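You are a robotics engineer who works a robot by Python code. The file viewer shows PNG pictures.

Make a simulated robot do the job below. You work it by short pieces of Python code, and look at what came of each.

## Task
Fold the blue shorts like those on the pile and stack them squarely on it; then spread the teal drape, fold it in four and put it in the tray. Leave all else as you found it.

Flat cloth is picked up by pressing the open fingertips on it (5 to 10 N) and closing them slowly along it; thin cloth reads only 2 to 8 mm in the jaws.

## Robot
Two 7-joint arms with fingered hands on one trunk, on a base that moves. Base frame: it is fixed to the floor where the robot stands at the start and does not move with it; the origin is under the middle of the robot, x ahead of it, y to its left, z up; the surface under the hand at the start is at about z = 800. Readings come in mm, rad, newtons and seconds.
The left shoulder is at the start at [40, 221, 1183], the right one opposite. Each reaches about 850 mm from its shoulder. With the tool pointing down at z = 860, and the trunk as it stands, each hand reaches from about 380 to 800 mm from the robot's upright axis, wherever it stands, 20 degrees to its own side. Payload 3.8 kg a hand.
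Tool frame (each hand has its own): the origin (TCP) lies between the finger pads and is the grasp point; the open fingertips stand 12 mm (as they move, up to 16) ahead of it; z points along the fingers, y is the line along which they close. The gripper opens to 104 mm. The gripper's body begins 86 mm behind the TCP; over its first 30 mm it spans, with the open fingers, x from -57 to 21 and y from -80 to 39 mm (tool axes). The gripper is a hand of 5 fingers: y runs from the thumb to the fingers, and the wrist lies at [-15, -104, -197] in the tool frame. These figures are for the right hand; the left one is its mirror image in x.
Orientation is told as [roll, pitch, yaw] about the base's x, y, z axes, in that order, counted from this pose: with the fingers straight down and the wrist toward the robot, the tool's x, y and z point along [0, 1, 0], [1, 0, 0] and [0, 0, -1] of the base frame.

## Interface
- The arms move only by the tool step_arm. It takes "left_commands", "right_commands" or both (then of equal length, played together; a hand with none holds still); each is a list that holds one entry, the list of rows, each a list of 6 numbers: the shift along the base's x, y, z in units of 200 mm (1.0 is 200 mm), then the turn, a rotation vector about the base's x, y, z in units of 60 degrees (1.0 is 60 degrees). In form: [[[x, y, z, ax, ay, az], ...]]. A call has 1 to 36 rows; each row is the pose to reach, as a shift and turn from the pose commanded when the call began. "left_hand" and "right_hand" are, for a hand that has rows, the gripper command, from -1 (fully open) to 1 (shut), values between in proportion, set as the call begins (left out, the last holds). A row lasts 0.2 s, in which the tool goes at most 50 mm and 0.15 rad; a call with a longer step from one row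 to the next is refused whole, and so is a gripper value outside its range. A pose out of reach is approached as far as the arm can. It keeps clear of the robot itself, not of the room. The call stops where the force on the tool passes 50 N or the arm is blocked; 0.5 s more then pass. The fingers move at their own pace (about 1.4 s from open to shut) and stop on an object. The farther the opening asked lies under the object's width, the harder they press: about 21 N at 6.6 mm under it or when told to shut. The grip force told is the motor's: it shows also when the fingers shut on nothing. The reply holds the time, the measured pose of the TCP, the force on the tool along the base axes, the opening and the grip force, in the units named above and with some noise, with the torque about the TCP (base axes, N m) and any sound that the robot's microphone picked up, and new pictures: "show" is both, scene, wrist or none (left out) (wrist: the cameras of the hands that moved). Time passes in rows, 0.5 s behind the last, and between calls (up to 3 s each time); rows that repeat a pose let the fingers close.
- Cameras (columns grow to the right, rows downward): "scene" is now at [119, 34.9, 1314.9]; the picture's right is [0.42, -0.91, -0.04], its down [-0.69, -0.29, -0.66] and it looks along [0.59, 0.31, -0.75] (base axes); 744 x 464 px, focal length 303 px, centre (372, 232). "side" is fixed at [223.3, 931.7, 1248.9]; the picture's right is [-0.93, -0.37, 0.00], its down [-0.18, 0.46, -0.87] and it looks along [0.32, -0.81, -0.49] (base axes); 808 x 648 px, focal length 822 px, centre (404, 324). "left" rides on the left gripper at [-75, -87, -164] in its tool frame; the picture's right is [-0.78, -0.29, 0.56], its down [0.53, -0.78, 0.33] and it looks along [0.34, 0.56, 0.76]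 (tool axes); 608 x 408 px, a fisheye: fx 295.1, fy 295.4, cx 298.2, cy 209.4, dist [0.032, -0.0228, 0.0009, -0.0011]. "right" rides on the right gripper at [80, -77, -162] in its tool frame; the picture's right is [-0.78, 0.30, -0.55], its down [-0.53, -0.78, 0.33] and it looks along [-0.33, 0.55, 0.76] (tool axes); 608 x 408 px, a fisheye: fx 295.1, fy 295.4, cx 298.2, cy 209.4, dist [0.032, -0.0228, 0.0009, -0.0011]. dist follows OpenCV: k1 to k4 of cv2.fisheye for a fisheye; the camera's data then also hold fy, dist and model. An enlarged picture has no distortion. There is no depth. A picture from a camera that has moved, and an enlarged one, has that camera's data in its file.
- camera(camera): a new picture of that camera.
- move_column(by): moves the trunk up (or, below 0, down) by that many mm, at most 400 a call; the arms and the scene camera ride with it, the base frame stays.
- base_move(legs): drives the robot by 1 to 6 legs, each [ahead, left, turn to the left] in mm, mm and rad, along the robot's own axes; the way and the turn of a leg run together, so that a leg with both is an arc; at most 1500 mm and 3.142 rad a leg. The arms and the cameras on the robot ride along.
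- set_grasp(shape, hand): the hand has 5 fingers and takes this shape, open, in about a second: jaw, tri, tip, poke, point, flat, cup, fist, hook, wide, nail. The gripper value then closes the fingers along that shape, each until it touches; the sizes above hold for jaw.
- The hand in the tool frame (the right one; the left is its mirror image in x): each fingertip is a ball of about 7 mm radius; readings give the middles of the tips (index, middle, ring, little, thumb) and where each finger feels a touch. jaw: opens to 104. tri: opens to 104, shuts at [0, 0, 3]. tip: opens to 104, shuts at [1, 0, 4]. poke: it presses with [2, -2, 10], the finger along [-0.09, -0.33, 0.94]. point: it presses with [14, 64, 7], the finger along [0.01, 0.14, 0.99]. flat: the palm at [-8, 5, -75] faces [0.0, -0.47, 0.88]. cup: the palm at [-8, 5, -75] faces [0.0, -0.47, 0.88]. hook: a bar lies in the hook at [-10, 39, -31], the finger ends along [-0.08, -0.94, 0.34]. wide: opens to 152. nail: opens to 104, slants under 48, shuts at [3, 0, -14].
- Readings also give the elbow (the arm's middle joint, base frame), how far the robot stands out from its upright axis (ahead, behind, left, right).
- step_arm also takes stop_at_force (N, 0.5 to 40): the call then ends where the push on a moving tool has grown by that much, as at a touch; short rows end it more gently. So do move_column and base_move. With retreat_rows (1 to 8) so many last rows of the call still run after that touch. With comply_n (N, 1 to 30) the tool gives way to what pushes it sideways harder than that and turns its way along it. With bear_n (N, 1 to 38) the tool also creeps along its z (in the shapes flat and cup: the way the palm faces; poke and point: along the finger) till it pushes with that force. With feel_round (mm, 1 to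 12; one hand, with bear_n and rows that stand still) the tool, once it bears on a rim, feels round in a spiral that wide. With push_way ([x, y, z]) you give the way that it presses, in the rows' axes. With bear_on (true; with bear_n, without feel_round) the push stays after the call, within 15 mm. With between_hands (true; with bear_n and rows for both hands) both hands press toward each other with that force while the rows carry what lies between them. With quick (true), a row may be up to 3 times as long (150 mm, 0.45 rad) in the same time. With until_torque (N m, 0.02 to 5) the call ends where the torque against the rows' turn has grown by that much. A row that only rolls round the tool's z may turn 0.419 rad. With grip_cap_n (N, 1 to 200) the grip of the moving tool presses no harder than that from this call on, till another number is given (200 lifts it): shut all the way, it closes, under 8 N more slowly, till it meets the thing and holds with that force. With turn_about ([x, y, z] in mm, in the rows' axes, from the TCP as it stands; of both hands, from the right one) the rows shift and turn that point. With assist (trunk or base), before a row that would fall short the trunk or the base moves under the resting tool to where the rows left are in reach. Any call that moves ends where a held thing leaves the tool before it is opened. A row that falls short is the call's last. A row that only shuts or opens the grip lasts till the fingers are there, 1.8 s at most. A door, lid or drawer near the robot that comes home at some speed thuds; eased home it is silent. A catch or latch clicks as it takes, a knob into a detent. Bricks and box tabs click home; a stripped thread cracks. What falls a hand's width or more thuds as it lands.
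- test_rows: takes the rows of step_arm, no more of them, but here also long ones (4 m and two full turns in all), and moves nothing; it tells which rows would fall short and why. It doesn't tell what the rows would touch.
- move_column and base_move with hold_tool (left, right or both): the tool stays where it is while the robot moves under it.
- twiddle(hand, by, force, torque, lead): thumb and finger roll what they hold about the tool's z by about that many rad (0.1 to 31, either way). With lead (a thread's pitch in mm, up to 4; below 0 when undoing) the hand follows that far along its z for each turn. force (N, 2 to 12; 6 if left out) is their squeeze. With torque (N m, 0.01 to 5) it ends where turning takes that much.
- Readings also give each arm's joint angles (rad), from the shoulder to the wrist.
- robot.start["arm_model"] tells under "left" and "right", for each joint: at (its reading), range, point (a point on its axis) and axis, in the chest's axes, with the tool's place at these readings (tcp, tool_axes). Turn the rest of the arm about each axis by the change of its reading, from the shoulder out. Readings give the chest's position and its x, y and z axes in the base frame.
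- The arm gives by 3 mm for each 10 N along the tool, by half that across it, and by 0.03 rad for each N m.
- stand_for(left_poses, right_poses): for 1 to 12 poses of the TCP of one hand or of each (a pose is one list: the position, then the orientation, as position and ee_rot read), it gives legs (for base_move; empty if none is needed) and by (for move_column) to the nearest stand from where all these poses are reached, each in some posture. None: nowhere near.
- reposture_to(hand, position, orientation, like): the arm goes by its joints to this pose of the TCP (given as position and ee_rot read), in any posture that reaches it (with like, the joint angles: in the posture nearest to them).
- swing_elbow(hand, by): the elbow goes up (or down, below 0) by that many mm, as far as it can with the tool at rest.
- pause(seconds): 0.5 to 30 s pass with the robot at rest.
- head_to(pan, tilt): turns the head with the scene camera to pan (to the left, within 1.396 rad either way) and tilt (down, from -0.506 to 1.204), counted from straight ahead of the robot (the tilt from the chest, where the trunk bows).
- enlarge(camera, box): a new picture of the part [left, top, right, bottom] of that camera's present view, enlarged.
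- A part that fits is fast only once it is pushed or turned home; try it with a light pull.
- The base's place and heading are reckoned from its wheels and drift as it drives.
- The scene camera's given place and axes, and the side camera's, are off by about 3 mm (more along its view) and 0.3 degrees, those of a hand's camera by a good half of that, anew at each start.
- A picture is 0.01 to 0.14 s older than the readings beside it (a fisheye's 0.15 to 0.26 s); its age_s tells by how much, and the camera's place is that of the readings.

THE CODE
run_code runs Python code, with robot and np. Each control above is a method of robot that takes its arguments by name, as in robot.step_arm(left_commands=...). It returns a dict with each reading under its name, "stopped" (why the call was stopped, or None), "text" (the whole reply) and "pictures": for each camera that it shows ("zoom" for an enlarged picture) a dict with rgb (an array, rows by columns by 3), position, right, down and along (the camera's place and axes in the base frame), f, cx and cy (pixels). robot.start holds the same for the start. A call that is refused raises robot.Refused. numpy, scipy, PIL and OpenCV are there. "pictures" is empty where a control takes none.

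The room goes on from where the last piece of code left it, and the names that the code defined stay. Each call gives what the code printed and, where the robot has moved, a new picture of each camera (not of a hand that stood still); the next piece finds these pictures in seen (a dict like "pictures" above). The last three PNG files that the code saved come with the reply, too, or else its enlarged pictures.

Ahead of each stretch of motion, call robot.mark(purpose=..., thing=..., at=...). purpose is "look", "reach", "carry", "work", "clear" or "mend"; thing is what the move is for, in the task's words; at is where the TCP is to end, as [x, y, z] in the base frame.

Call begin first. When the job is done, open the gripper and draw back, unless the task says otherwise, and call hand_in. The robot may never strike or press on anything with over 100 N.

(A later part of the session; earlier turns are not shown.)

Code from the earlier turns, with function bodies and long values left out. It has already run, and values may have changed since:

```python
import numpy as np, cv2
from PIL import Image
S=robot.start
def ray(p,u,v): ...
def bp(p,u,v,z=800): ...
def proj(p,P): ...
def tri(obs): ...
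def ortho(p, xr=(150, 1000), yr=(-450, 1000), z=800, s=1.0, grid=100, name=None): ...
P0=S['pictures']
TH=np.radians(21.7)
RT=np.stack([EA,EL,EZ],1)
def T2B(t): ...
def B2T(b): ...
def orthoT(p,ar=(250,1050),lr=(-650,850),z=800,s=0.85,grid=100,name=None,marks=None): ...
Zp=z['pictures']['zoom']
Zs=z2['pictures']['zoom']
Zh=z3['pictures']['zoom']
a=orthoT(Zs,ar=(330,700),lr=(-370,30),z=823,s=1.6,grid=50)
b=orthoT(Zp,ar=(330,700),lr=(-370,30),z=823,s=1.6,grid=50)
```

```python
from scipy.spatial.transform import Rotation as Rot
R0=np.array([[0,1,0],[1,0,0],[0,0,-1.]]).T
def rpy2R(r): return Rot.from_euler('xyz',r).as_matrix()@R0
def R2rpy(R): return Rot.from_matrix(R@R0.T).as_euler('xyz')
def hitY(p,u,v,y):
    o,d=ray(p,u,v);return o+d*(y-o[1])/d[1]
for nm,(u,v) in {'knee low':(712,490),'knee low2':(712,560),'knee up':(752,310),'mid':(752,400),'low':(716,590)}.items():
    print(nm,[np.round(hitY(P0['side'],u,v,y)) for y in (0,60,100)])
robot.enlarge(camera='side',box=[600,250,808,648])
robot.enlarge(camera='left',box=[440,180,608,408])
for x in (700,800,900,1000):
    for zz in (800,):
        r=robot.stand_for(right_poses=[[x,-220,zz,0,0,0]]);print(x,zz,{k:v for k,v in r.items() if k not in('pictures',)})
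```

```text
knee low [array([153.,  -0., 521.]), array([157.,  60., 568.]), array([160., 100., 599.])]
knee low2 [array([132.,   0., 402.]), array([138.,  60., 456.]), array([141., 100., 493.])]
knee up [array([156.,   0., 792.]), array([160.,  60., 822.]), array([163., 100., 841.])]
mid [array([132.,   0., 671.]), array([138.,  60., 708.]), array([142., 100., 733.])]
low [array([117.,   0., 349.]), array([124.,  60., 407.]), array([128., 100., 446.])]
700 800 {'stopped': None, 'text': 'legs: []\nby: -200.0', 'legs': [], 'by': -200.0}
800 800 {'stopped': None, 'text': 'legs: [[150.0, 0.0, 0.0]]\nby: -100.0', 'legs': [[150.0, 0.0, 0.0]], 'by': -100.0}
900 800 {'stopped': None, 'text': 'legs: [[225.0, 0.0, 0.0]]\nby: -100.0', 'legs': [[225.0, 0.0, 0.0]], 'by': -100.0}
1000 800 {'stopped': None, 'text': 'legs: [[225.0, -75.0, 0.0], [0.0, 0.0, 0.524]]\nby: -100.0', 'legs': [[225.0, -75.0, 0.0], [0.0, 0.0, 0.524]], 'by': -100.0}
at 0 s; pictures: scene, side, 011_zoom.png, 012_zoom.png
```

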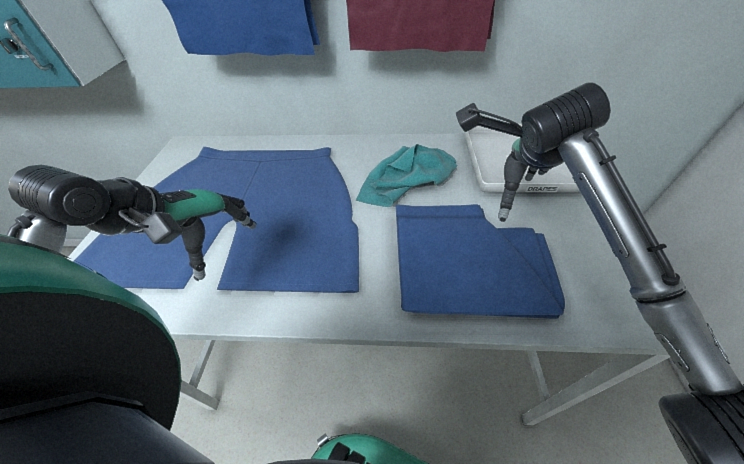

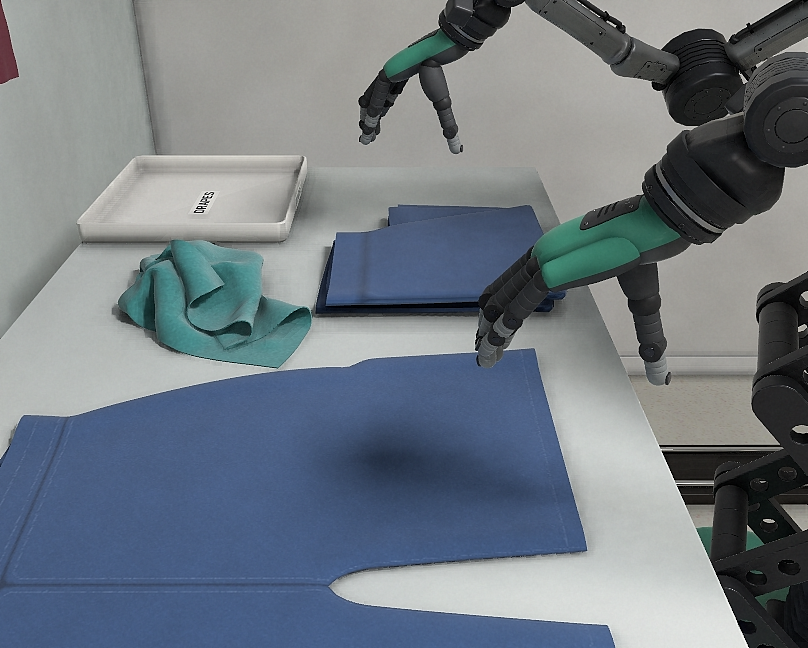

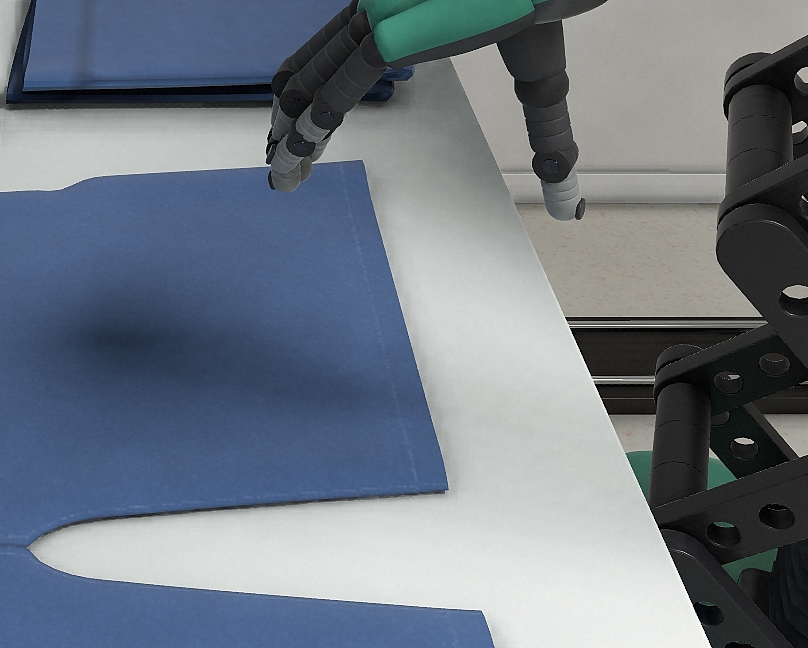

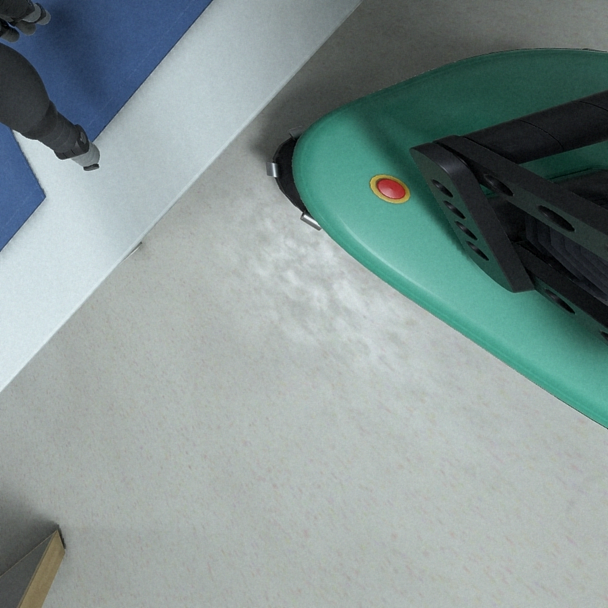

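```python
def hitA(p,u,v,a):
    o,d=ray(p,u,v);o=B2T(o);d=B2T(d);return o+d*(a-o[0])/d[0]
for u,v in [(349,50),(487,50)]:
    X,e=tri([(P0['scene'],u,v),(P0['side'],18,77)]);print(np.round(B2T(X)),e)
X,e=tri([(P0['scene'],313,54),(P0['left'],139,36)]);print('blue r',np.round(B2T(X)),e)
X,e=tri([(P0['scene'],187,53),(P0['left'],62,170)]);print('blue l',np.round(B2T(X)),e)
print('cab',[np.round(hitA(P0['scene'],u,v,a)) for u,v,a in [(125,60,990),(82,86,850),(82,86,800),(82,86,900)]])
Zl=robot.enlarge(camera='left',box=[440,180,608,408])['pictures']['zoom']
print([np.round(B2T(bp(Zl,60,530,zz))) for zz in (0,200,400,600,800)])
AM=S['arm_model']
def FK(side,q,full=False):
    m=AM[side];R=np.eye(3);t=np.zeros(3);pts=[];axs=[]
    for i in range(7):
        p=R@np.array(m['point'][i])+t;a=R@np.array(m['axis'][i]);a/=np.linalg.norm(a)
        pts.append(p);axs.append(a)
        th=q[i]-m['at'][i];K=np.array([[0,-a[2],a[1]],[a[2],0,-a[0]],[-a[1],a[0],0]])
        Ri=np.eye(3)+np.sin(th)*K+(1-np.cos(th))*K@K
        R=Ri@R;t=Ri@(t-p)+p
    tcp=R@np.array(m['tcp'])+t;Rt=R@np.array(m['tool_axes']).T
    return (tcp,Rt,np.array(pts),np.array(axs))
def IK(side,p,R,q0,iters=60):
    q=np.array(q0,float);rg=np.array(AM[side]['range'])+np.array([0.04,-0.04])
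    for it in range(iters):
        t,Rt,pts,axs=FK(side,q)
        e=np.r_[(p-t)/300,Rot.from_matrix(R@Rt.T).as_rotvec()]
        if np.linalg.norm(e)<1e-3:break
        J=np.vstack([np.cross(axs,t-pts).T/300,axs.T])
        w=np.ones(7)
        for k in range(2):
            Jw=J*w;dq=w*(Jw.T@np.linalg.solve(Jw@Jw.T+0.003*np.eye(6),e))
            blk=((q<=rg[:,0]+1e-6)&(dq<0))|((q>=rg[:,1]-1e-6)&(dq>0))
            if not blk.any():break
            w[blk]=0
        dq*=min(1,0.3/np.abs(dq).max());q=np.clip(q+dq,rg[:,0],rg[:,1])
    return q,np.linalg.norm(p-t),np.linalg.norm(e[3:]),pts
Rc=np.array(S['chest axes']).T;pc=np.array(S['chest position'])
for s in('left','right'):
    t,Rt,pts,_=FK(s,S[s+'_joint angles']);print(Rc@t+pc,R2rpy(Rc@Rt),np.round(pts@Rc.T+pc))
```

```text
[ 868.   89. 1085.] [7.4, 7.4]
[1029. -255. 1015.] [1.0, 1.0]
blue r [ 966.  196. 1039.] [0.8, 0.8]
blue l [1005.  544. 1034.] [8.4, 8.4]
cab [array([ 990.,  727., 1030.]), array([ 850.,  759., 1021.]), array([ 800.,  706., 1041.]), array([ 900.,  812., 1000.])]
[array([  46., 1391.,    0.]), array([  96., 1177.,  200.]), array([145., 964., 400.]), array([195., 750., 600.]), array([244., 536., 800.])]
[299.43803666 399.57619262 931.25181904] [-3.62918497e-05 -6.02228927e-03 -1.94918829e-03] [[  40.  152. 1183.]
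 [  40.  221. 1183.]
 [  -7.  262. 1122.]
 [ -96.  379.  976.]
 [   2.  407. 1015.]
 [ 194.  415. 1128.]
 [ 227.  415. 1084.]]
[586.24037661  -2.94906853 948.95232137] [ 0.00120744 -0.00361261  0.00096977] [[  40. -152. 1183.]
 [  40. -221. 1183.]
 [ 104. -229. 1125.]
 [ 271. -228. 1003.]
 [ 353. -163. 1035.]
 [ 481.  -18. 1146.]
 [ 514.  -18. 1102.]]
at 0 s; pictures: 018_zoom.png
```

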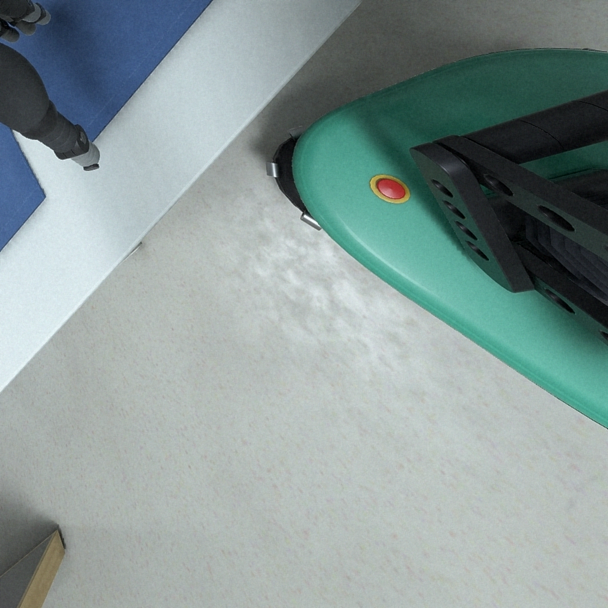

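```python
for x in (690,710,730,750):
    r=robot.test_rows(right_commands=[[[(x-586)/200,-218/200,(810-949)/200,0,0,0]]]);print(x,r['text'])
def ori(phi,tl=0,tf=0):
    # table-frame tool orientation: yaw phi, lean so fingers point to +l (tl) and to +a (tf), degrees
    return Rot.from_euler('x',tl,degrees=True).as_matrix()@Rot.from_euler('y',-tf,degrees=True).as_matrix()@Rot.from_euler('z',phi,degrees=True).as_matrix()@R0
print(ori(90,30,0)[:,2],ori(90,0,30)[:,2])
def segd(p1,p2,q1,q2):
    t=np.linspace(0,1,12)[:,None];A=p1+(p2-p1)*t;B=q1+(q2-q1)*t
    return np.linalg.norm(A[:,None]-B[None],axis=2).min()
def caps(side,pts,p,R):
    sg=1 if side=='right' else -1
    cam=p+R@np.array([80*sg,-77,-162])
    return [(pts[1],pts[3],50),(pts[3],pts[5],45),(pts[5],pts[6],48),(pts[6],p+R@np.array([-15*sg,0,-80]),42),(p+R@np.array([-15*sg,0,-60]),p+R@np.array([-15*sg,0,-20]),38),(cam,cam,32)]
def evalstand(a0,l0,psi,dz,PL,PR,verbose=False):
    Rb=Rot.from_euler('z',psi,degrees=True).as_matrix();Rch=Rb@Rc;pch=np.array([a0,l0,1187+dz])
    q={s:S[s+'_joint angles'] for s in('left','right')};worst=0;clear=1e9;reach=0
    for pl,pr in zip(PL,PR):
        C={}
        for s,pp in(('left',pl),('right',pr)):
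            p=Rch.T@(np.array(pp[0])-pch);R=Rch.T@pp[1]
            q[s],e,er,pts=IK(s,p,R,q[s]);worst=max(worst,e+er*300);C[s]=caps(s,pts,p,R)
            reach=max(reach,np.linalg.norm(pts[5]-pts[1]))
            if verbose:print(s,np.round(q[s],2),round(e),round(er,2),'reach',round(np.linalg.norm(pts[5]-pts[1])),'elbow',np.round(Rch@pts[3]+pch))
        c=min(segd(a[0],a[1],b[0],b[1])-a[2]-b[2] for a in C['left'] for b in C['right']);clear=min(clear,c)
        if verbose:print('  clear',round(c))
    return worst,clear,reach
import itertools,time
t0=time.time();res=[]
for psi,l0,phL,tf in itertools.product((0,10,20,30),(250,320,390),(-70,80),(0,20)):
    a0=300-(170*np.cos(np.radians(psi))+85*np.sin(np.radians(psi)))
    PL=[([465,650,805],ori(phL)),([465,372,1020],ori(phL,15)),([465,129,825],ori(phL,25))]
    PR=[([810,562,805],ori(70,0,tf)),([810,372,945],ori(70,15,tf)),([810,214,825],ori(70,25,tf))]
    res.append((psi,l0,phL,tf,*np.round(evalstand(a0,l0,psi,0,PL,PR))))
for r in res:print([int(x) for x in r])
print(time.time()-t0)
```

```text
690 every row is in reach
right fingertips at the last pose, as now bent (base frame): [[748.0, -214.0, 808.0], [749.0, -231.0, 807.0], [749.0, -248.0, 811.0], [747.0, -263.0, 829.0], [631.0, -220.0, 808.0]]
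710 every row is in reach
right fingertips at the last pose, as now bent (base frame): [[768.0, -214.0, 808.0], [769.0, -231.0, 807.0], [769.0, -248.0, 811.0], [767.0, -263.0, 829.0], [651.0, -220.0, 808.0]]
730 every row is in reach
right fingertips at the last pose, as now bent (base frame): [[788.0, -214.0, 808.0], [789.0, -231.0, 807.0], [789.0, -248.0, 811.0], [787.0, -263.0, 829.0], [671.0, -220.0, 808.0]]
750 right hand would fall short: row 1 (row 1: the arm is stretched; short by 11.0 mm and 0.0 rad; the last pose is in reach with the trunk moved by -100.0 mm; with assist the robot looks for a place from which the rows are in reach)
right fingertips at the last pose, as now bent (base frame): [[808.0, -214.0, 808.0], [809.0, -231.0, 807.0], [809.0, -248.0, 811.0], [807.0, -263.0, 829.0], [691.0, -220.0, 808.0]]
[ 0.         0.5       -0.8660254] [ 0.5        0.        -0.8660254]
[0, 250, -70, 0, 183, 34, 622]
[0, 250, -70, 20, 133, 48, 618]
[0, 250, 80, 0, 201, 10, 622]
[0, 250, 80, 20, 201, -13, 618]
[0, 320, -70, 0, 208, -11, 622]
[0, 320, -70, 20, 82, 22, 621]
[0, 320, 80, 0, 260, -17, 622]
[0, 320, 80, 20, 260, 2, 621]
[0, 390, -70, 0, 121, -42, 623]
[0, 390, -70, 20, 68, -39, 622]
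[0, 390, 80, 0, 264, -29, 623]
[0, 390, 80, 20, 264, -33, 622]
[10, 250, -70, 0, 178, 14, 623]
[10, 250, -70, 20, 96, 75, 623]
[10, 250, 80, 0, 208, 21, 623]
[10, 250, 80, 20, 208, -13, 623]
[10, 320, -70, 0, 105, -21, 622]
[10, 320, -70, 20, 87, -36, 622]
[10, 320, 80, 0, 270, 37, 622]
[10, 320, 80, 20, 270, -22, 622]
[10, 390, -70, 0, 108, 9, 622]
[10, 390, -70, 20, 108, -38, 623]
[10, 390, 80, 0, 341, -41, 622]
[10, 390, 80, 20, 341, 13, 623]
[20, 250, -70, 0, 114, 30, 622]
[20, 250, -70, 20, 57, 88, 623]
[20, 250, 80, 0, 217, 9, 622]
[20, 250, 80, 20, 217, -5, 623]
[20, 320, -70, 0, 81, 19, 622]
[20, 320, -70, 20, 81, 6, 623]
[20, 320, 80, 0, 281, -19, 622]
[20, 320, 80, 20, 281, -25, 623]
[20, 390, -70, 0, 203, 52, 623]
[20, 390, -70, 20, 203, -24, 598]
[20, 390, 80, 0, 351, -51, 623]
[20, 390, 80, 20, 351, 1, 598]
[30, 250, -70, 0, 64, 50, 623]
[30, 250, -70, 20, 146, 20, 622]
[30, 250, 80, 0, 224, -2, 623]
[30, 250, 80, 20, 224, -6, 622]
[30, 320, -70, 0, 113, 49, 622]
[30, 320, -70, 20, 113, 25, 595]
[30, 320, 80, 0, 286, -31, 622]
[30, 320, 80, 20, 286, -22, 595]
[30, 390, -70, 0, 237, 15, 612]
[30, 390, -70, 20, 237, -6, 562]
[30, 390, 80, 0, 352, 31, 612]
[30, 390, 80, 20, 352, 0, 562]
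6.038947820663452
at 0 s; pictures: scene, side
```

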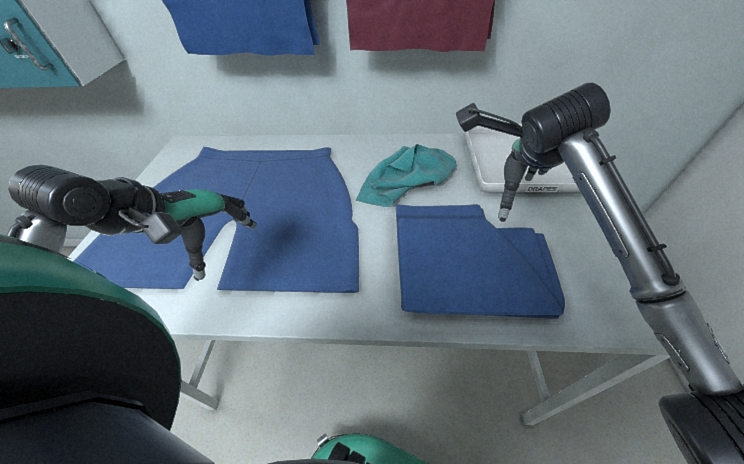

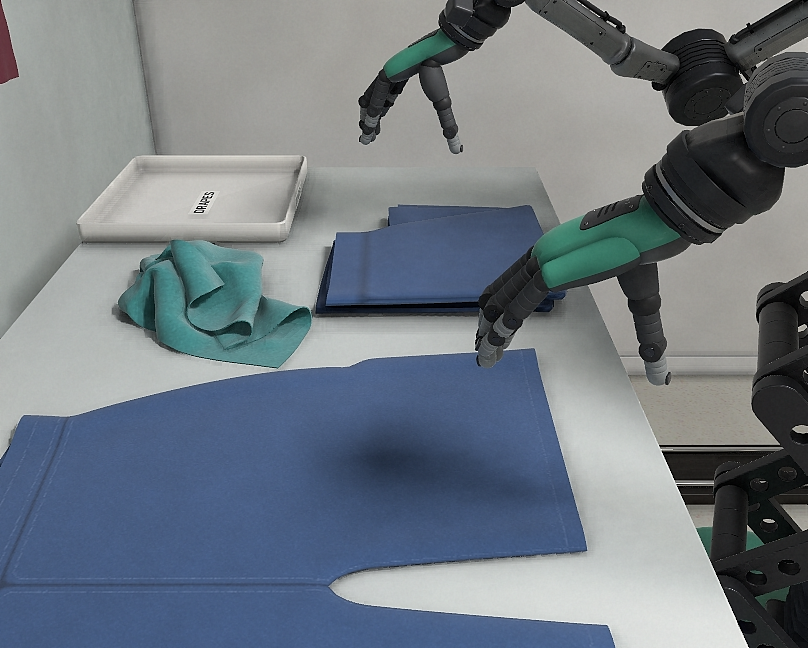

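```python
def ori(phi,tl=0,lean=0,pitch=0):
    # yaw phi; lean about own closing axis (+: fingers point to the left of the closing direction); pitch (+: fingers point along closing dir); tl about table a-axis (+: fingers point to +l)
    E=lambda ax,d:Rot.from_euler(ax,d,degrees=True).as_matrix()
    return E('x',tl)@E('z',phi)@E('x',lean)@E('y',-pitch)@R0
def A0(psi,m=25): return 325-m-max(170,170*np.cos(np.radians(psi))+85*abs(np.sin(np.radians(psi))))
print('stand1')
for psi,l0,phL,phR,ln in itertools.product((20,30),(370,420),(-75,),(65,80),(0,-15)):
    PL=[([465,650,860],ori(phL)),([465,650,812],ori(phL)),([465,560,950],ori(phL)),([465,420,1010],ori(phL))]
    PR=[([815,562,860],ori(phR,0,ln)),([815,562,812],ori(phR,0,ln)),([815,490,900],ori(phR,0,ln)),([815,400,945],ori(phR,0,ln))]
    print(psi,l0,phL,phR,ln,np.round(evalstand(A0(psi),l0,psi,0,PL,PR)))
print('stand2')
for psi,l0,phL,phR,ln,tl in itertools.product((0,10),(130,200),(-75,),(70,),(0,-15,-25),(25,)):
    PL=[([465,420,1010],ori(phL)),([465,250,960],ori(phL,tl/2)),([465,129,825],ori(phL,tl))]
    PR=[([815,400,945],ori(phR,0,ln)),([815,290,910],ori(phR,tl/2,ln)),([815,214,825],ori(phR,tl,ln))]
    print(psi,l0,phL,phR,ln,np.round(evalstand(A0(psi),l0,psi,0,PL,PR)))
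```

```text
stand1
20 370 -75 65 0 [ 53. 104. 622.]
20 370 -75 65 -15 [  1. 126. 623.]
20 370 -75 80 0 [ 60. 109. 623.]
20 370 -75 80 -15 [ 78. 101. 623.]
20 420 -75 65 0 [ 11. 146. 622.]
20 420 -75 65 -15 [  0. 126. 601.]
20 420 -75 80 0 [ 38. 138. 622.]
20 420 -75 80 -15 [  0. 146. 614.]
30 370 -75 65 0 [  0. 165. 616.]
30 370 -75 65 -15 [  0. 126. 587.]
30 370 -75 80 0 [ 63. 104. 623.]
30 370 -75 80 -15 [  0. 146. 598.]
30 420 -75 65 0 [  0. 150. 596.]
30 420 -75 65 -15 [  0. 126. 565.]
30 420 -75 80 0 [  0. 137. 619.]
30 420 -75 80 -15 [  0. 146. 578.]
stand2
0 130 -75 70 0 [132.  96. 623.]
0 130 -75 70 -15 [104.  88. 623.]
0 130 -75 70 -25 [102.  82. 616.]
0 200 -75 70 0 [120.  43. 623.]
0 200 -75 70 -15 [ 53.  51. 622.]
0 200 -75 70 -25 [ 32.  70. 620.]
10 130 -75 70 0 [107.  75. 622.]
10 130 -75 70 -15 [105.  78. 622.]
10 130 -75 70 -25 [123.  85. 622.]
10 200 -75 70 0 [ 62.  39. 623.]
10 200 -75 70 -15 [ 42.  27. 622.]
10 200 -75 70 -25 [  0.  52. 620.]
at 0 s; pictures: none, as the robot has not moved
```

```python
for psi,l0,phL,phR,ln,tl in itertools.product((15,25),(130,180,230),(-85,),(80,),(-10,-20),(25,)):
    PL=[([465,380,1010],ori(phL)),([465,250,960],ori(phL,tl/2)),([465,129,825],ori(phL,tl))]
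    PR=[([815,372,945],ori(phR,0,ln)),([815,290,910],ori(phR,tl/2,ln)),([815,214,825],ori(phR,tl,ln))]
    print(psi,l0,phL,phR,ln,np.round(evalstand(A0(psi),l0,psi,0,PL,PR)))
psi,l0,phL,phR,ln,tl=20,180,-85,80,-20,25
PL=[([465,380,1010],ori(phL)),([465,250,960],ori(phL,tl/2)),([465,129,825],ori(phL,tl))]
PR=[([815,372,945],ori(phR,0,ln)),([815,290,910],ori(phR,tl/2,ln)),([815,214,825],ori(phR,tl,ln))]
evalstand(A0(psi),l0,psi,0,PL,PR,True)
```

```text
15 130 -85 80 -10 [ 54.  64. 622.]
15 130 -85 80 -20 [ 35.  57. 622.]
15 180 -85 80 -10 [ 24.  56. 622.]
15 180 -85 80 -20 [  0.  61. 616.]
15 230 -85 80 -10 [  0.  32. 620.]
15 230 -85 80 -20 [  0.  44. 593.]
25 130 -85 80 -10 [  9.  81. 623.]
25 130 -85 80 -20 [  0.  88. 606.]
25 180 -85 80 -10 [  0.  66. 606.]
25 180 -85 80 -20 [  0.  75. 580.]
25 230 -85 80 -10 [  0.  48. 585.]
25 230 -85 80 -20 [  0.  59. 558.]
left [ 0.99  0.61 -0.67  1.91  1.63 -1.68 -0.74] 0 0.0 reach 407 elbow [ 216.  616. 1044.]
right [ 1.3   0.1  -0.73  0.75  0.89 -1.06 -0.8 ] 0 0.0 reach 599 elbow [ 491.   72. 1096.]
  clear 130
left [ 1.1   0.3  -1.03  1.91  1.3  -1.65 -0.45] 0 0.0 reach 408 elbow [ 284.  545. 1040.]
right [ 0.99  0.38 -0.57  1.11  1.1  -0.96 -0.91] 0 0.0 reach 558 elbow [ 473.  -24. 1028.]
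  clear 121
left [ 1.04 -0.09 -1.4   1.5   0.96 -1.51 -0.35] 0 0.0 reach 494 elbow [ 313.  429. 1017.]
right [ 0.75  0.46 -0.38  1.02  1.52 -0.84 -1.4 ] 0 0.0 reach 570 elbow [436. -64. 986.]
  clear 68
at 0 s; pictures: none, as the robot has not moved
```

```python
Zc=robot.enlarge(camera='side',box=[600,250,808,648])['pictures']['zoom']
for y in (50,60,70,80,90):
    print(y,np.round(hitY(Zc,716,250,y)),np.round(hitY(Zc,724,85,-y)))
last=S
def base_to(a,l,psi,frac=1.0,**kw):
    global last
    x,y,h=last['robot x, y, heading'];tgt=T2B([a,l,0]);d=tgt[:2]-[x,y];th=np.radians(psi)+TH-h
    ang=-h-th/2;c,s=np.cos(ang),np.sin(ang);k=1 if abs(th)<1e-6 else (th/2)/np.sin(th/2)
    v=k*np.array([c*d[0]-s*d[1],s*d[0]+c*d[1]])
    leg=[float(v[0]*frac),float(v[1]*frac),float(th*frac)]
    last=robot.base_move(legs=[leg],**kw);x,y,h=last['robot x, y, heading']
    print('leg',np.round(leg,3),'stopped',last['stopped'],'-> base T',np.round(B2T([x,y,0])[:2]),round(np.degrees(h-TH),1));return last
robot.mark(purpose='reach',thing='blue shorts',at=T2B([465,650,815]).tolist())
r=base_to(100,415,30,frac=0.4)
print(r['text'])
```

```text
50 [137.  50. 697.] [149. -50. 779.]
60 [138.  60. 704.] [149. -60. 774.]
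70 [139.  70. 710.] [148. -70. 770.]
80 [140.  80. 716.] [147. -80. 765.]
90 [141.  90. 722.] [146. -90. 760.]
leg [ 54.84  167.773   0.36 ] stopped None -> base T [ 89. 153.] -0.9
time: 2.1
left_position: [162.5, 654.6, 931.5]
left_ee_rot: [0.002, -0.005, 0.36]
left_ft_force: [0.3, -0.3, 0.0]
left_torque: [0.04, 0.04, 0.02]
left_width: 103.8
left_finger_force: 0.0
left_shape: jaw
left_fingertips: [[-5.1, 57.5, 2.3], [10.9, 58.8, 3.7], [27.8, 60.5, -0.2], [43.0, 57.0, -18.6], [-0.1, -58.7, 2.0]]
left_joint angles: [-0.553, 0.489, 0.895, 2.501, 0.993, -1.45, -0.038]
left_elbow: [-200.0, 495.9, 977.0]
right_position: [572.9, 380.3, 949.1]
right_ee_rot: [0.003, -0.003, 0.365]
right_ft_force: [-0.3, 0.1, 0.2]
right_torque: [-0.02, -0.02, -0.03]
right_width: 103.8
right_finger_force: 0.0
right_shape: jaw
right_fingertips: [[5.7, 58.1, 3.0], [-11.1, 58.7, 3.8], [-27.4, 59.4, -0.5], [-43.4, 57.2, -18.3], [0.4, -59.3, 2.0]]
right_joint angles: [0.937, 0.091, -0.716, 1.539, 0.19, -1.618, 0.709]
right_elbow: [357.9, 58.1, 1002.8]
trunk travel left (down, up): [-259.0, 197.0]
robot x, y, heading: [26.0, 175.3, 0.363]
stands out: [660.0, 370.0, 460.0, 360.0]
chest position: [24.4, 174.7, 1187.2]
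chest axes: [[0.9301, 0.3523, -0.1034], [-0.3542, 0.9352, 0.0008], [0.097, 0.0359, 0.9946]]
head pan, tilt: [0.435, 0.756]
at 2 s; pictures: scene, right, left, side, 024_zoom.png
```

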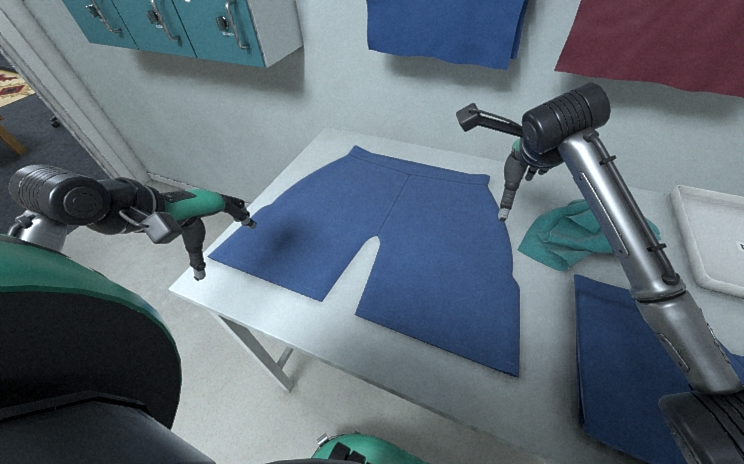

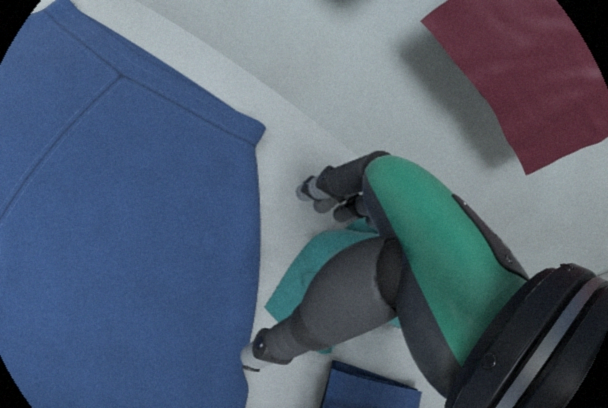

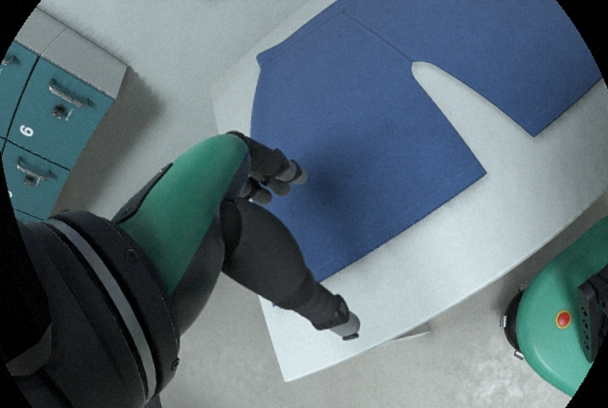

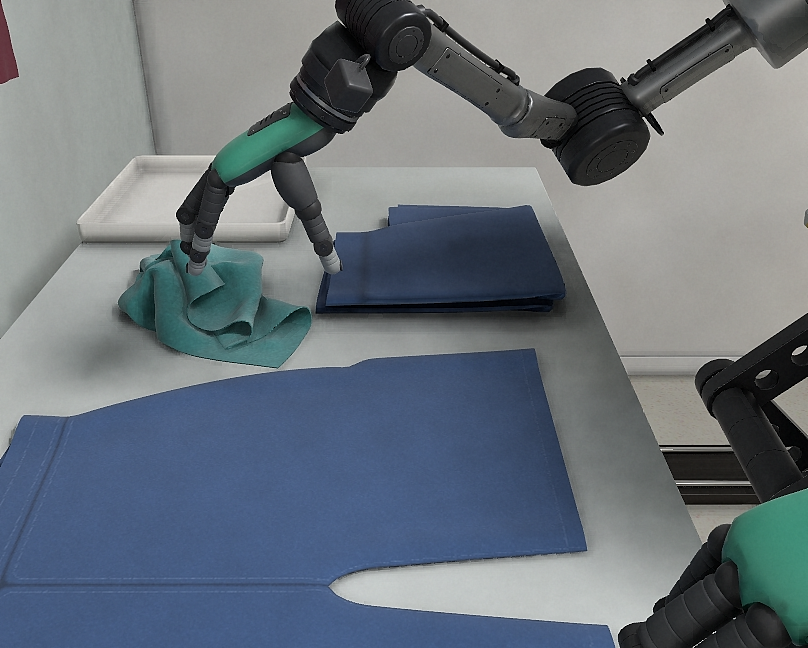

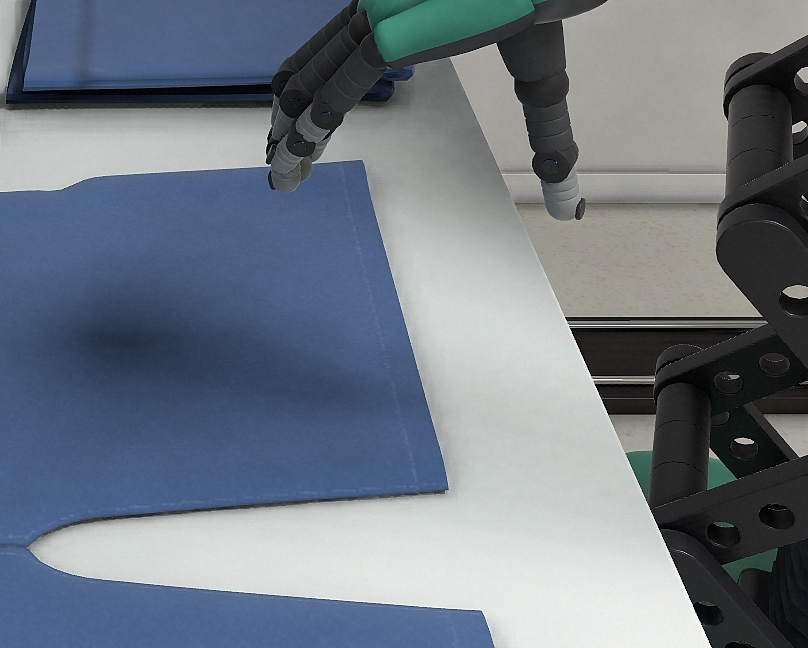

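```python
P1=dict(seen)
Z1=robot.enlarge(camera='scene',box=[160,110,560,390])['pictures']['zoom']
Z1s=robot.enlarge(camera='side',box=[300,180,600,340])['pictures']['zoom']
orthoT(Z1,ar=(300,1000),lr=(0,760),z=804,s=1.3,grid=50,name='sh.png')
Image.fromarray(Z1s['rgb']).save('pile_side.png')
```

```text
at 2 s; pictures: sh.png, pile_side.png
```

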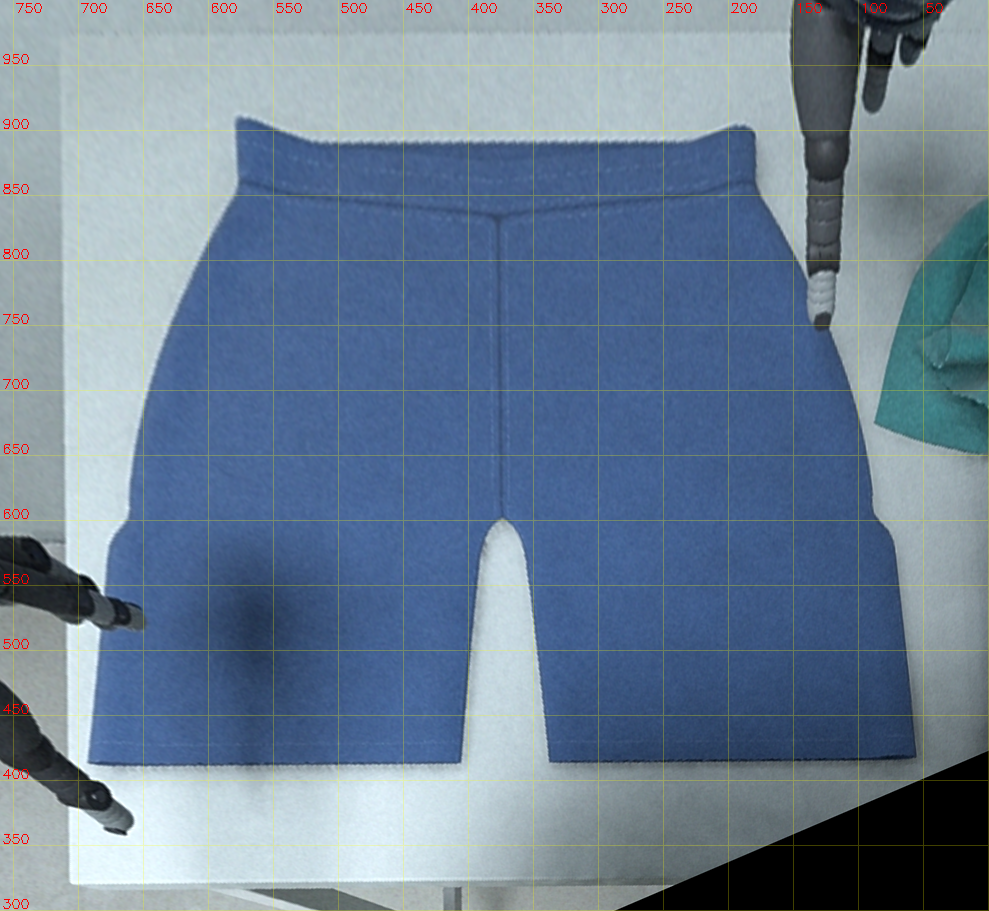

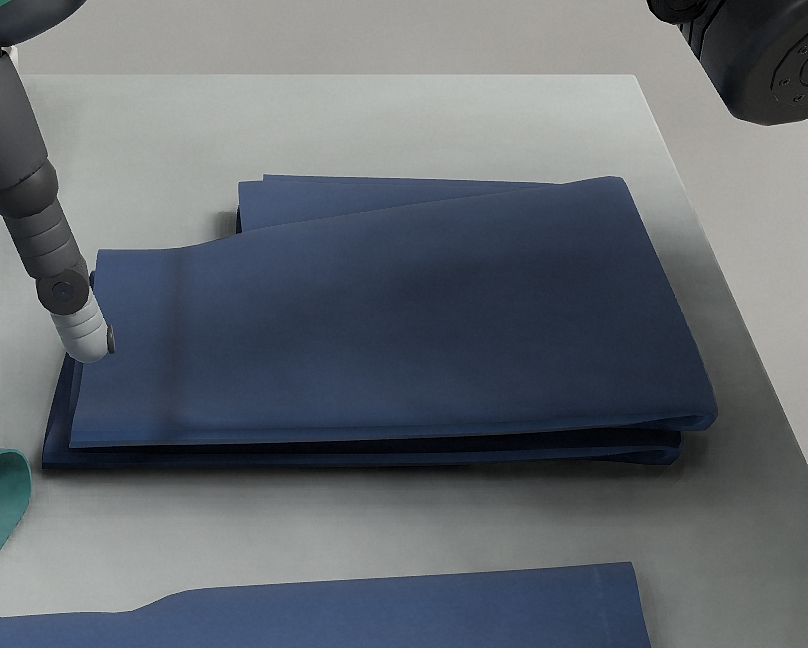

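```python
r=base_to(102,415,30)
robot.mark(purpose='look',thing='blue shorts',at=list(r['right_position']))
last=robot.head_to(pan=-0.35,tilt=0.85)
P2=last['pictures']['scene']
orthoT(P2,ar=(300,1000),lr=(0,760),z=804,s=1.3,grid=50,name='sh.png')
for s in('left','right'):print(s,np.round(B2T(last[s+'_position'])),last[s+'_ee_rot'])
```

```text
leg [ 79.317 253.128   0.539] stopped None -> base T [104. 417.] 30.2
left [163. 913. 931.] [0.0, -0.005, 0.901]
right [612. 709. 949.] [0.002, -0.004, 0.906]
at 6 s; pictures: scene, right, left, side, sh.png
```

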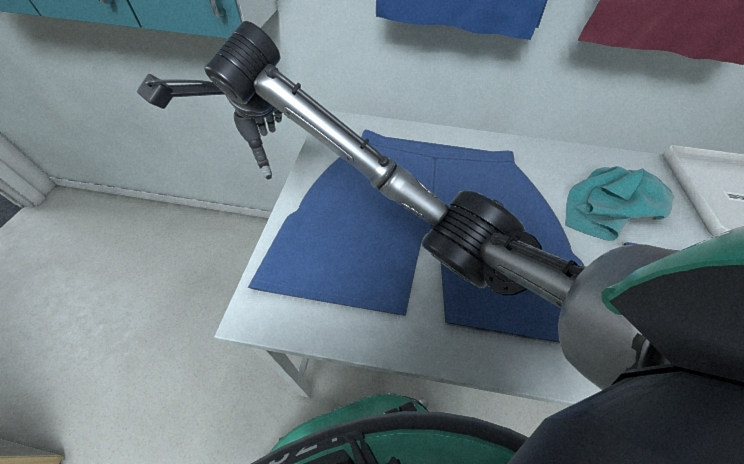

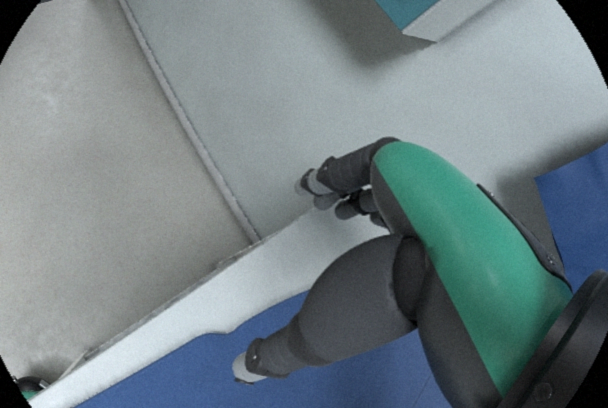

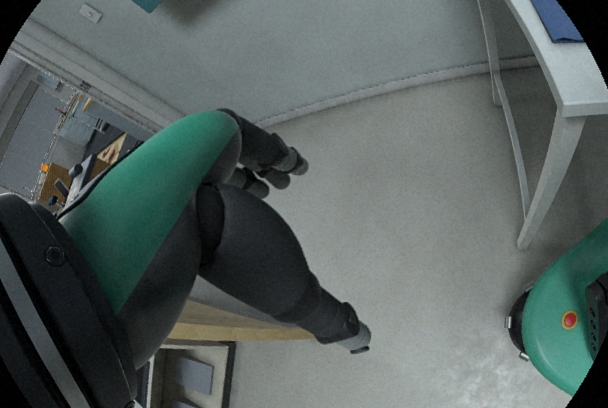

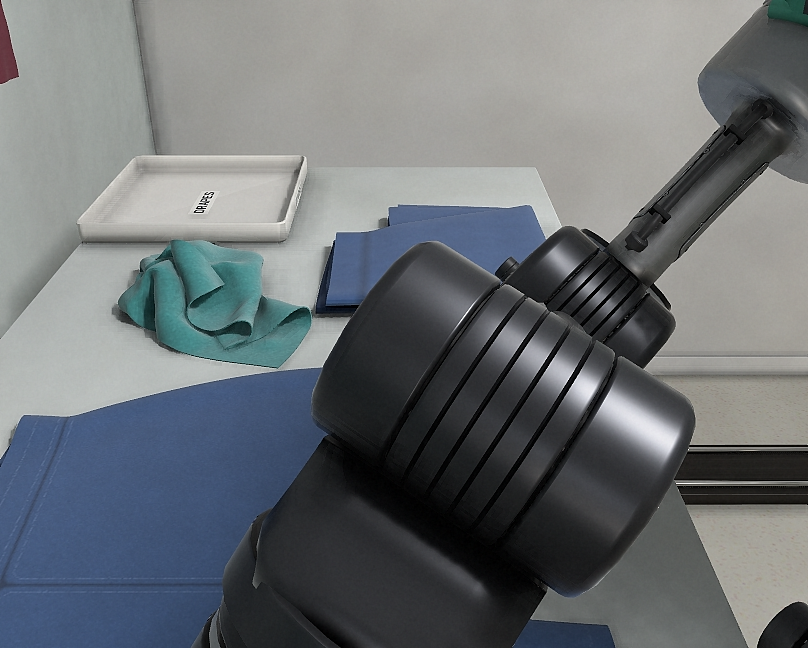

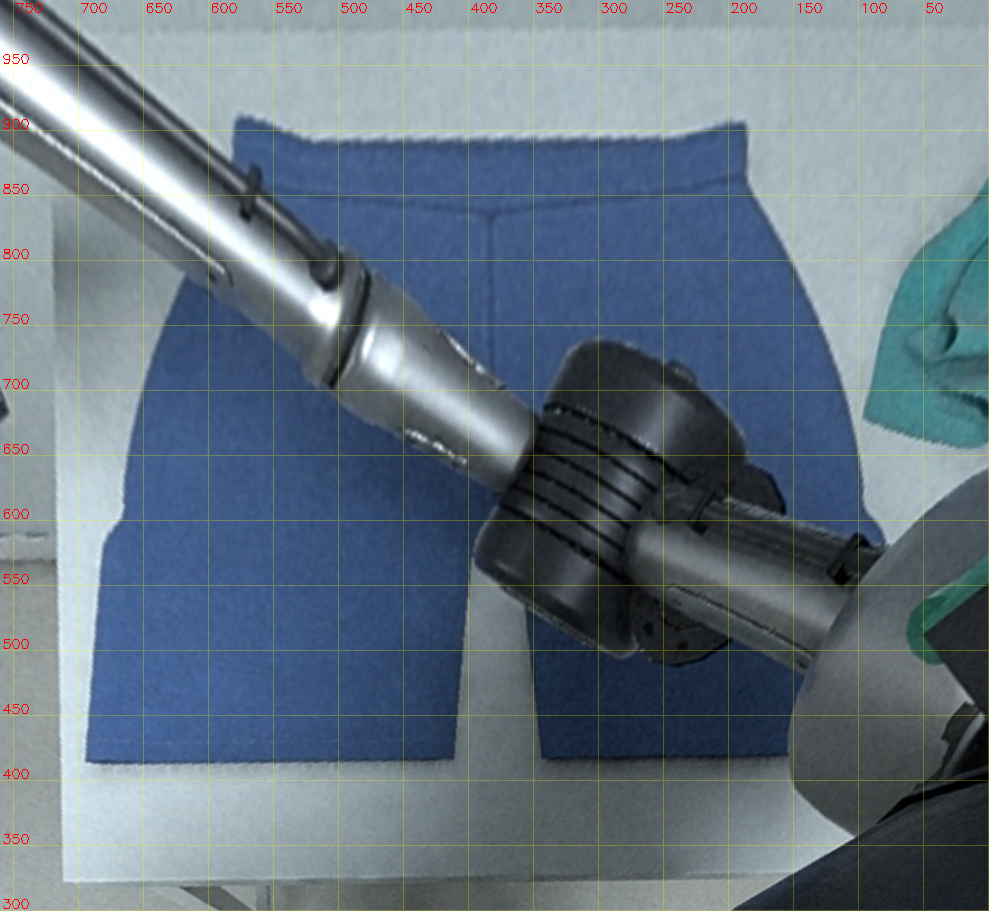

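```python
from scipy.spatial.transform import Slerp
from scipy.interpolate import PchipInterpolator
def poseT(s,r=None):
    r=r or last
    return B2T(r[s+'_position']),RT.T@rpy2R(r[s+'_ee_rot'])
def mkrows(ways,vmax=42,wmax=0.13,n=None,hold=0,ease=True):
    # ways: {'left':[(pos,R or None),...],...} equal count; returns rows, smooth through the way points
    P={};Q={}
    for s,w in ways.items():
        p0,r0=poseT(s);ps=[p0];rs=[r0]
        for p,R in w: ps.append(np.array(p,float) if p is not None else ps[-1]);rs.append(R if R is not None else rs[-1])
        P[s]=np.array(ps);Q[s]=Rot.from_matrix(np.array(rs))
    m=len(next(iter(P.values())))
    seg=np.array([max(max(np.linalg.norm(P[s][i+1]-P[s][i])/vmax,(Q[s][i+1]*Q[s][i].inv()).magnitude()/wmax) for s in P) for i in range(m-1)]);seg=np.maximum(seg,0.3)
    T=np.r_[0,np.cumsum(seg)];N=n or max(1,int(np.ceil(T[-1]*(1.15 if ease else 1))))
    while True:
        u=np.arange(0,N+1)/N
        if ease and N>3:
            v=np.minimum(1,np.minimum(np.arange(1,N+1),np.arange(N,0,-1))/2.5);u=np.r_[0,np.cumsum(v)/v.sum()]
        t=np.clip(u*T[-1],0,T[-1]);out={};ok=True
        for s in P:
            p=PchipInterpolator(T,P[s])(t) if m>2 else P[s][0]+(P[s][1]-P[s][0])*(t/T[-1])[:,None]
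            q=Slerp(T,Q[s])(t)
            if np.linalg.norm(np.diff(p,axis=0),axis=1).max()>49 or (q[1:]*q[:-1].inv()).magnitude().max()>0.147: ok=False
            rv=(q*q[0].inv()).as_rotvec()
            rows=np.hstack([T2B(p-p[0])/200,T2B(rv)/np.radians(60)])[1:]
            out[s+'_commands']=[np.vstack([rows]+[rows[-1:]]*hold).tolist()]
        if ok:return out
        N+=1
def rep(r=None,sides=('left','right')):
    r=r or last
    print('t',r['time'],'stopped',r['stopped'])
    for s in sides:
        p,R=poseT(s,r)
        print(' ',s,np.round(p,1),'z',np.round(R[:,2],2),'y',np.round(R[:,1],2),'F',np.round(B2T(r[s+'_ft_force']),1),'w',r[s+'_width'],'g',r[s+'_finger_force'],'q',np.round(r[s+'_joint angles'],2),'elb',np.round(B2T(r[s+'_elbow'])))
    ex=[l for l in r['text'].split('\n') if not any(l.startswith(k) for k in ('time','left_position','right_position','left_ee','right_ee','left_ft','right_ft','left_torque','right_torque','left_width','right_width','left_finger_f','right_finger_f','left_shape','right_shape','left_fingertips','right_fingertips','left_joint','right_joint','left_elbow','right_elbow','trunk travel','robot x','stands out','chest','head pan'))]
    if ex:print('  ',ex)
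def test(ways,**k):
    rows=mkrows(ways,**k);t=robot.test_rows(**rows)['text'];print(len(next(iter(rows.values()))[0]),'rows:',[l for l in t.split('\n') if 'fingertips' not in l]);return 'every row is in reach' in t
def go(ways,vmax=42,wmax=0.13,n=None,hold=0,ease=True,**kw):
    global last
    last=robot.step_arm(**mkrows(ways,vmax,wmax,n,hold,ease),**kw);rep(sides=list(ways));return last
def W(mm): return float(np.clip(1-2*mm/104,-1,1))
def mark(purpose,thing,at): robot.mark(purpose=purpose,thing=thing,at=[float(x) for x in T2B(at)])
RL=ori(-82);RR=ori(68,0,-6)
w={'left':[([380,740,920],ori(-45)),([460,641,870],RL),([460,641,828],RL)],'right':[([740,610,930],ori(55,0,-4)),([818,547,870],RR),([818,547,830],RR)]}
if test(w):
    mark('reach','blue shorts',[460,641,828])
    go(w,left_hand=W(66),right_hand=W(66))
    print(last['left_fingertips'],last['right_fingertips'])
```

```text
19 rows: ['every row is in reach']
t 10.8 stopped None
  left [459.3 641.6 828.7] z [ 0.  0. -1.] y [ 0.14 -0.99  0.  ] F [-0.3 -0.4  1.1] w 66.5 g 0.0 q [ 0.75  0.4  -0.79  1.6   1.32 -1.53 -1.14] elb [138. 802. 975.]
  right [817.9 547.9 830.6] z [ 0.1  -0.04 -0.99] y [0.38 0.93 0.  ] F [-1.3 -0.1  0.6] w 67.2 g 0.1 q [ 1.    0.42 -0.56  0.9   0.96 -1.03 -0.64] elb [ 500.  269. 1033.]
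   ["left joints allow a turn about the tool's z of: [2.269, -2.793]", "right joints allow a turn about the tool's z of: [1.92, -0.349]"]
[[-6.7, 39.9, 3.9], [11.3, 40.4, 4.1], [27.3, 41.4, 0.3], [43.2, 43.0, -12.0], [0.4, -41.7, 2.8]] [[5.9, 39.7, 3.8], [-10.9, 40.8, 4.3], [-27.0, 41.0, -0.5], [-42.7, 43.7, -12.6], [-0.5, -40.4, 2.2]]
at 11 s; pictures: scene, right, left, side
```

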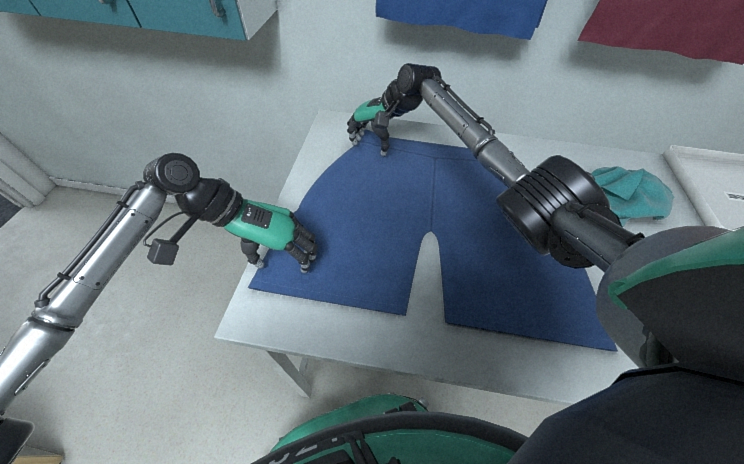

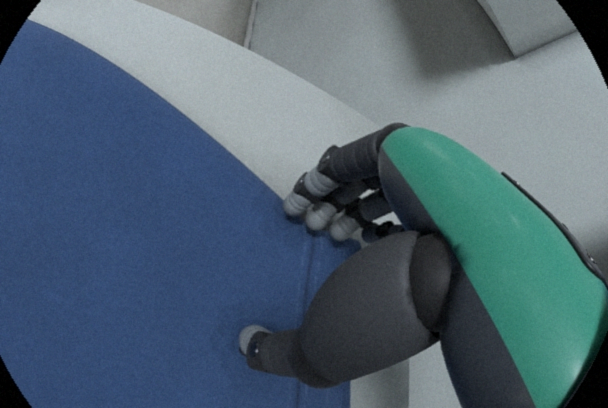

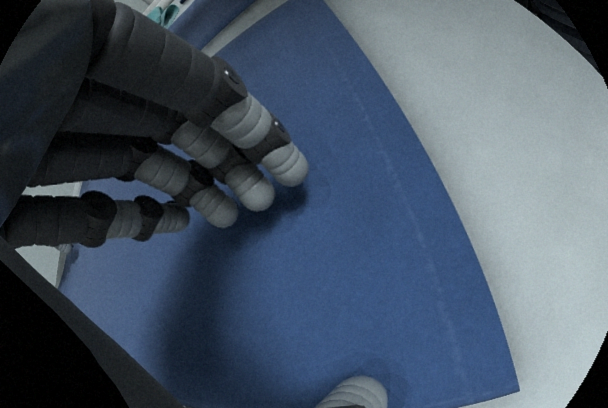

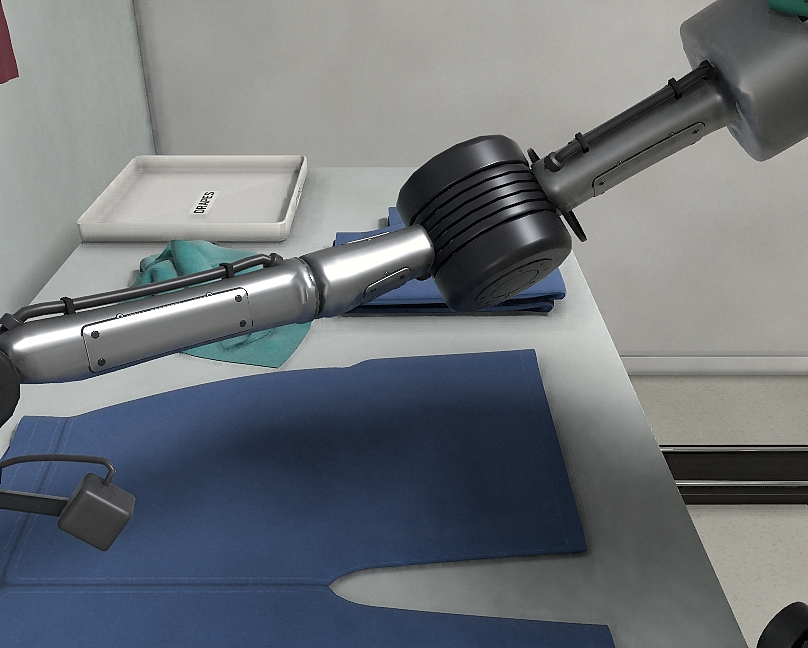

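```python
for k in('left','right'):
    p=seen[k];pp,R=poseT(k)
    print(k,{a:b for a,b in p.items() if a!='rgb'},p['rgb'].shape)
    print(' in tool',R.T@(B2T(p['position'])-pp),R.T@B2T(p['along']))
def tips(s,r=None):
    r=r or last;p,R=poseT(s,r);return p+np.array(r[s+'_fingertips'])@R.T
print(np.round(tips('left')),np.round(tips('right')))
cl=robot.camera(camera='left')['pictures']['left']
cr=robot.camera(camera='right')['pictures']['right']
Image.fromarray(cl['rgb']).save('cl.png')
a=orthoT(cl,ar=(380,580),lr=(520,740),z=804,s=2.5,grid=50,marks=tips('left'))
b=orthoT(cr,ar=(730,930),lr=(440,660),z=806,s=2.5,grid=50,marks=tips('right'))
Image.fromarray(np.hstack([a,b])).save('h.png')
```

```text
left {'position': array([141.2, 772.3, 899.4]), 'right': array([-0.8192, -0.1289, -0.5588]), 'down': array([ 0.0705,  0.9444, -0.3212]), 'along': array([ 0.5692, -0.3026, -0.7645]), 'f': 295.1, 'cx': 298.2, 'cy': 209.4, 'fy': 295.4, 'dist': array([ 0.032 , -0.0228,  0.0009, -0.0011]), 'model': 'fisheye', 'age_s': 0.23} (408, 608, 3)
 in tool [-38.59085    -29.53619502 -70.7773232 ] [0.34109675 0.54604261 0.76518372]
right {'position': array([483. , 756.1, 950.6]), 'right': array([0.719 , 0.2921, 0.6307]), 'down': array([ 0.5573, -0.7846, -0.2719]), 'along': array([ 0.4154,  0.5469, -0.7269]), 'f': 295.1, 'cx': 298.2, 'cy': 209.4, 'fy': 295.4, 'dist': array([ 0.032 , -0.0228,  0.0009, -0.0011]), 'model': 'fisheye', 'age_s': 0.204} (408, 608, 3)
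 in tool [  61.24741253  -55.82973402 -126.97025343] [-0.33529994  0.54929859  0.7654315 ]
[[458. 601. 825.]
 [476. 603. 825.]
 [492. 605. 828.]
 [508. 605. 841.]
 [454. 683. 826.]] [[828. 587. 826.]
 [844. 582. 827.]
 [858. 576. 834.]
 [872. 573. 848.]
 [803. 510. 828.]]
at 11 s; pictures: cl.png, h.png
```

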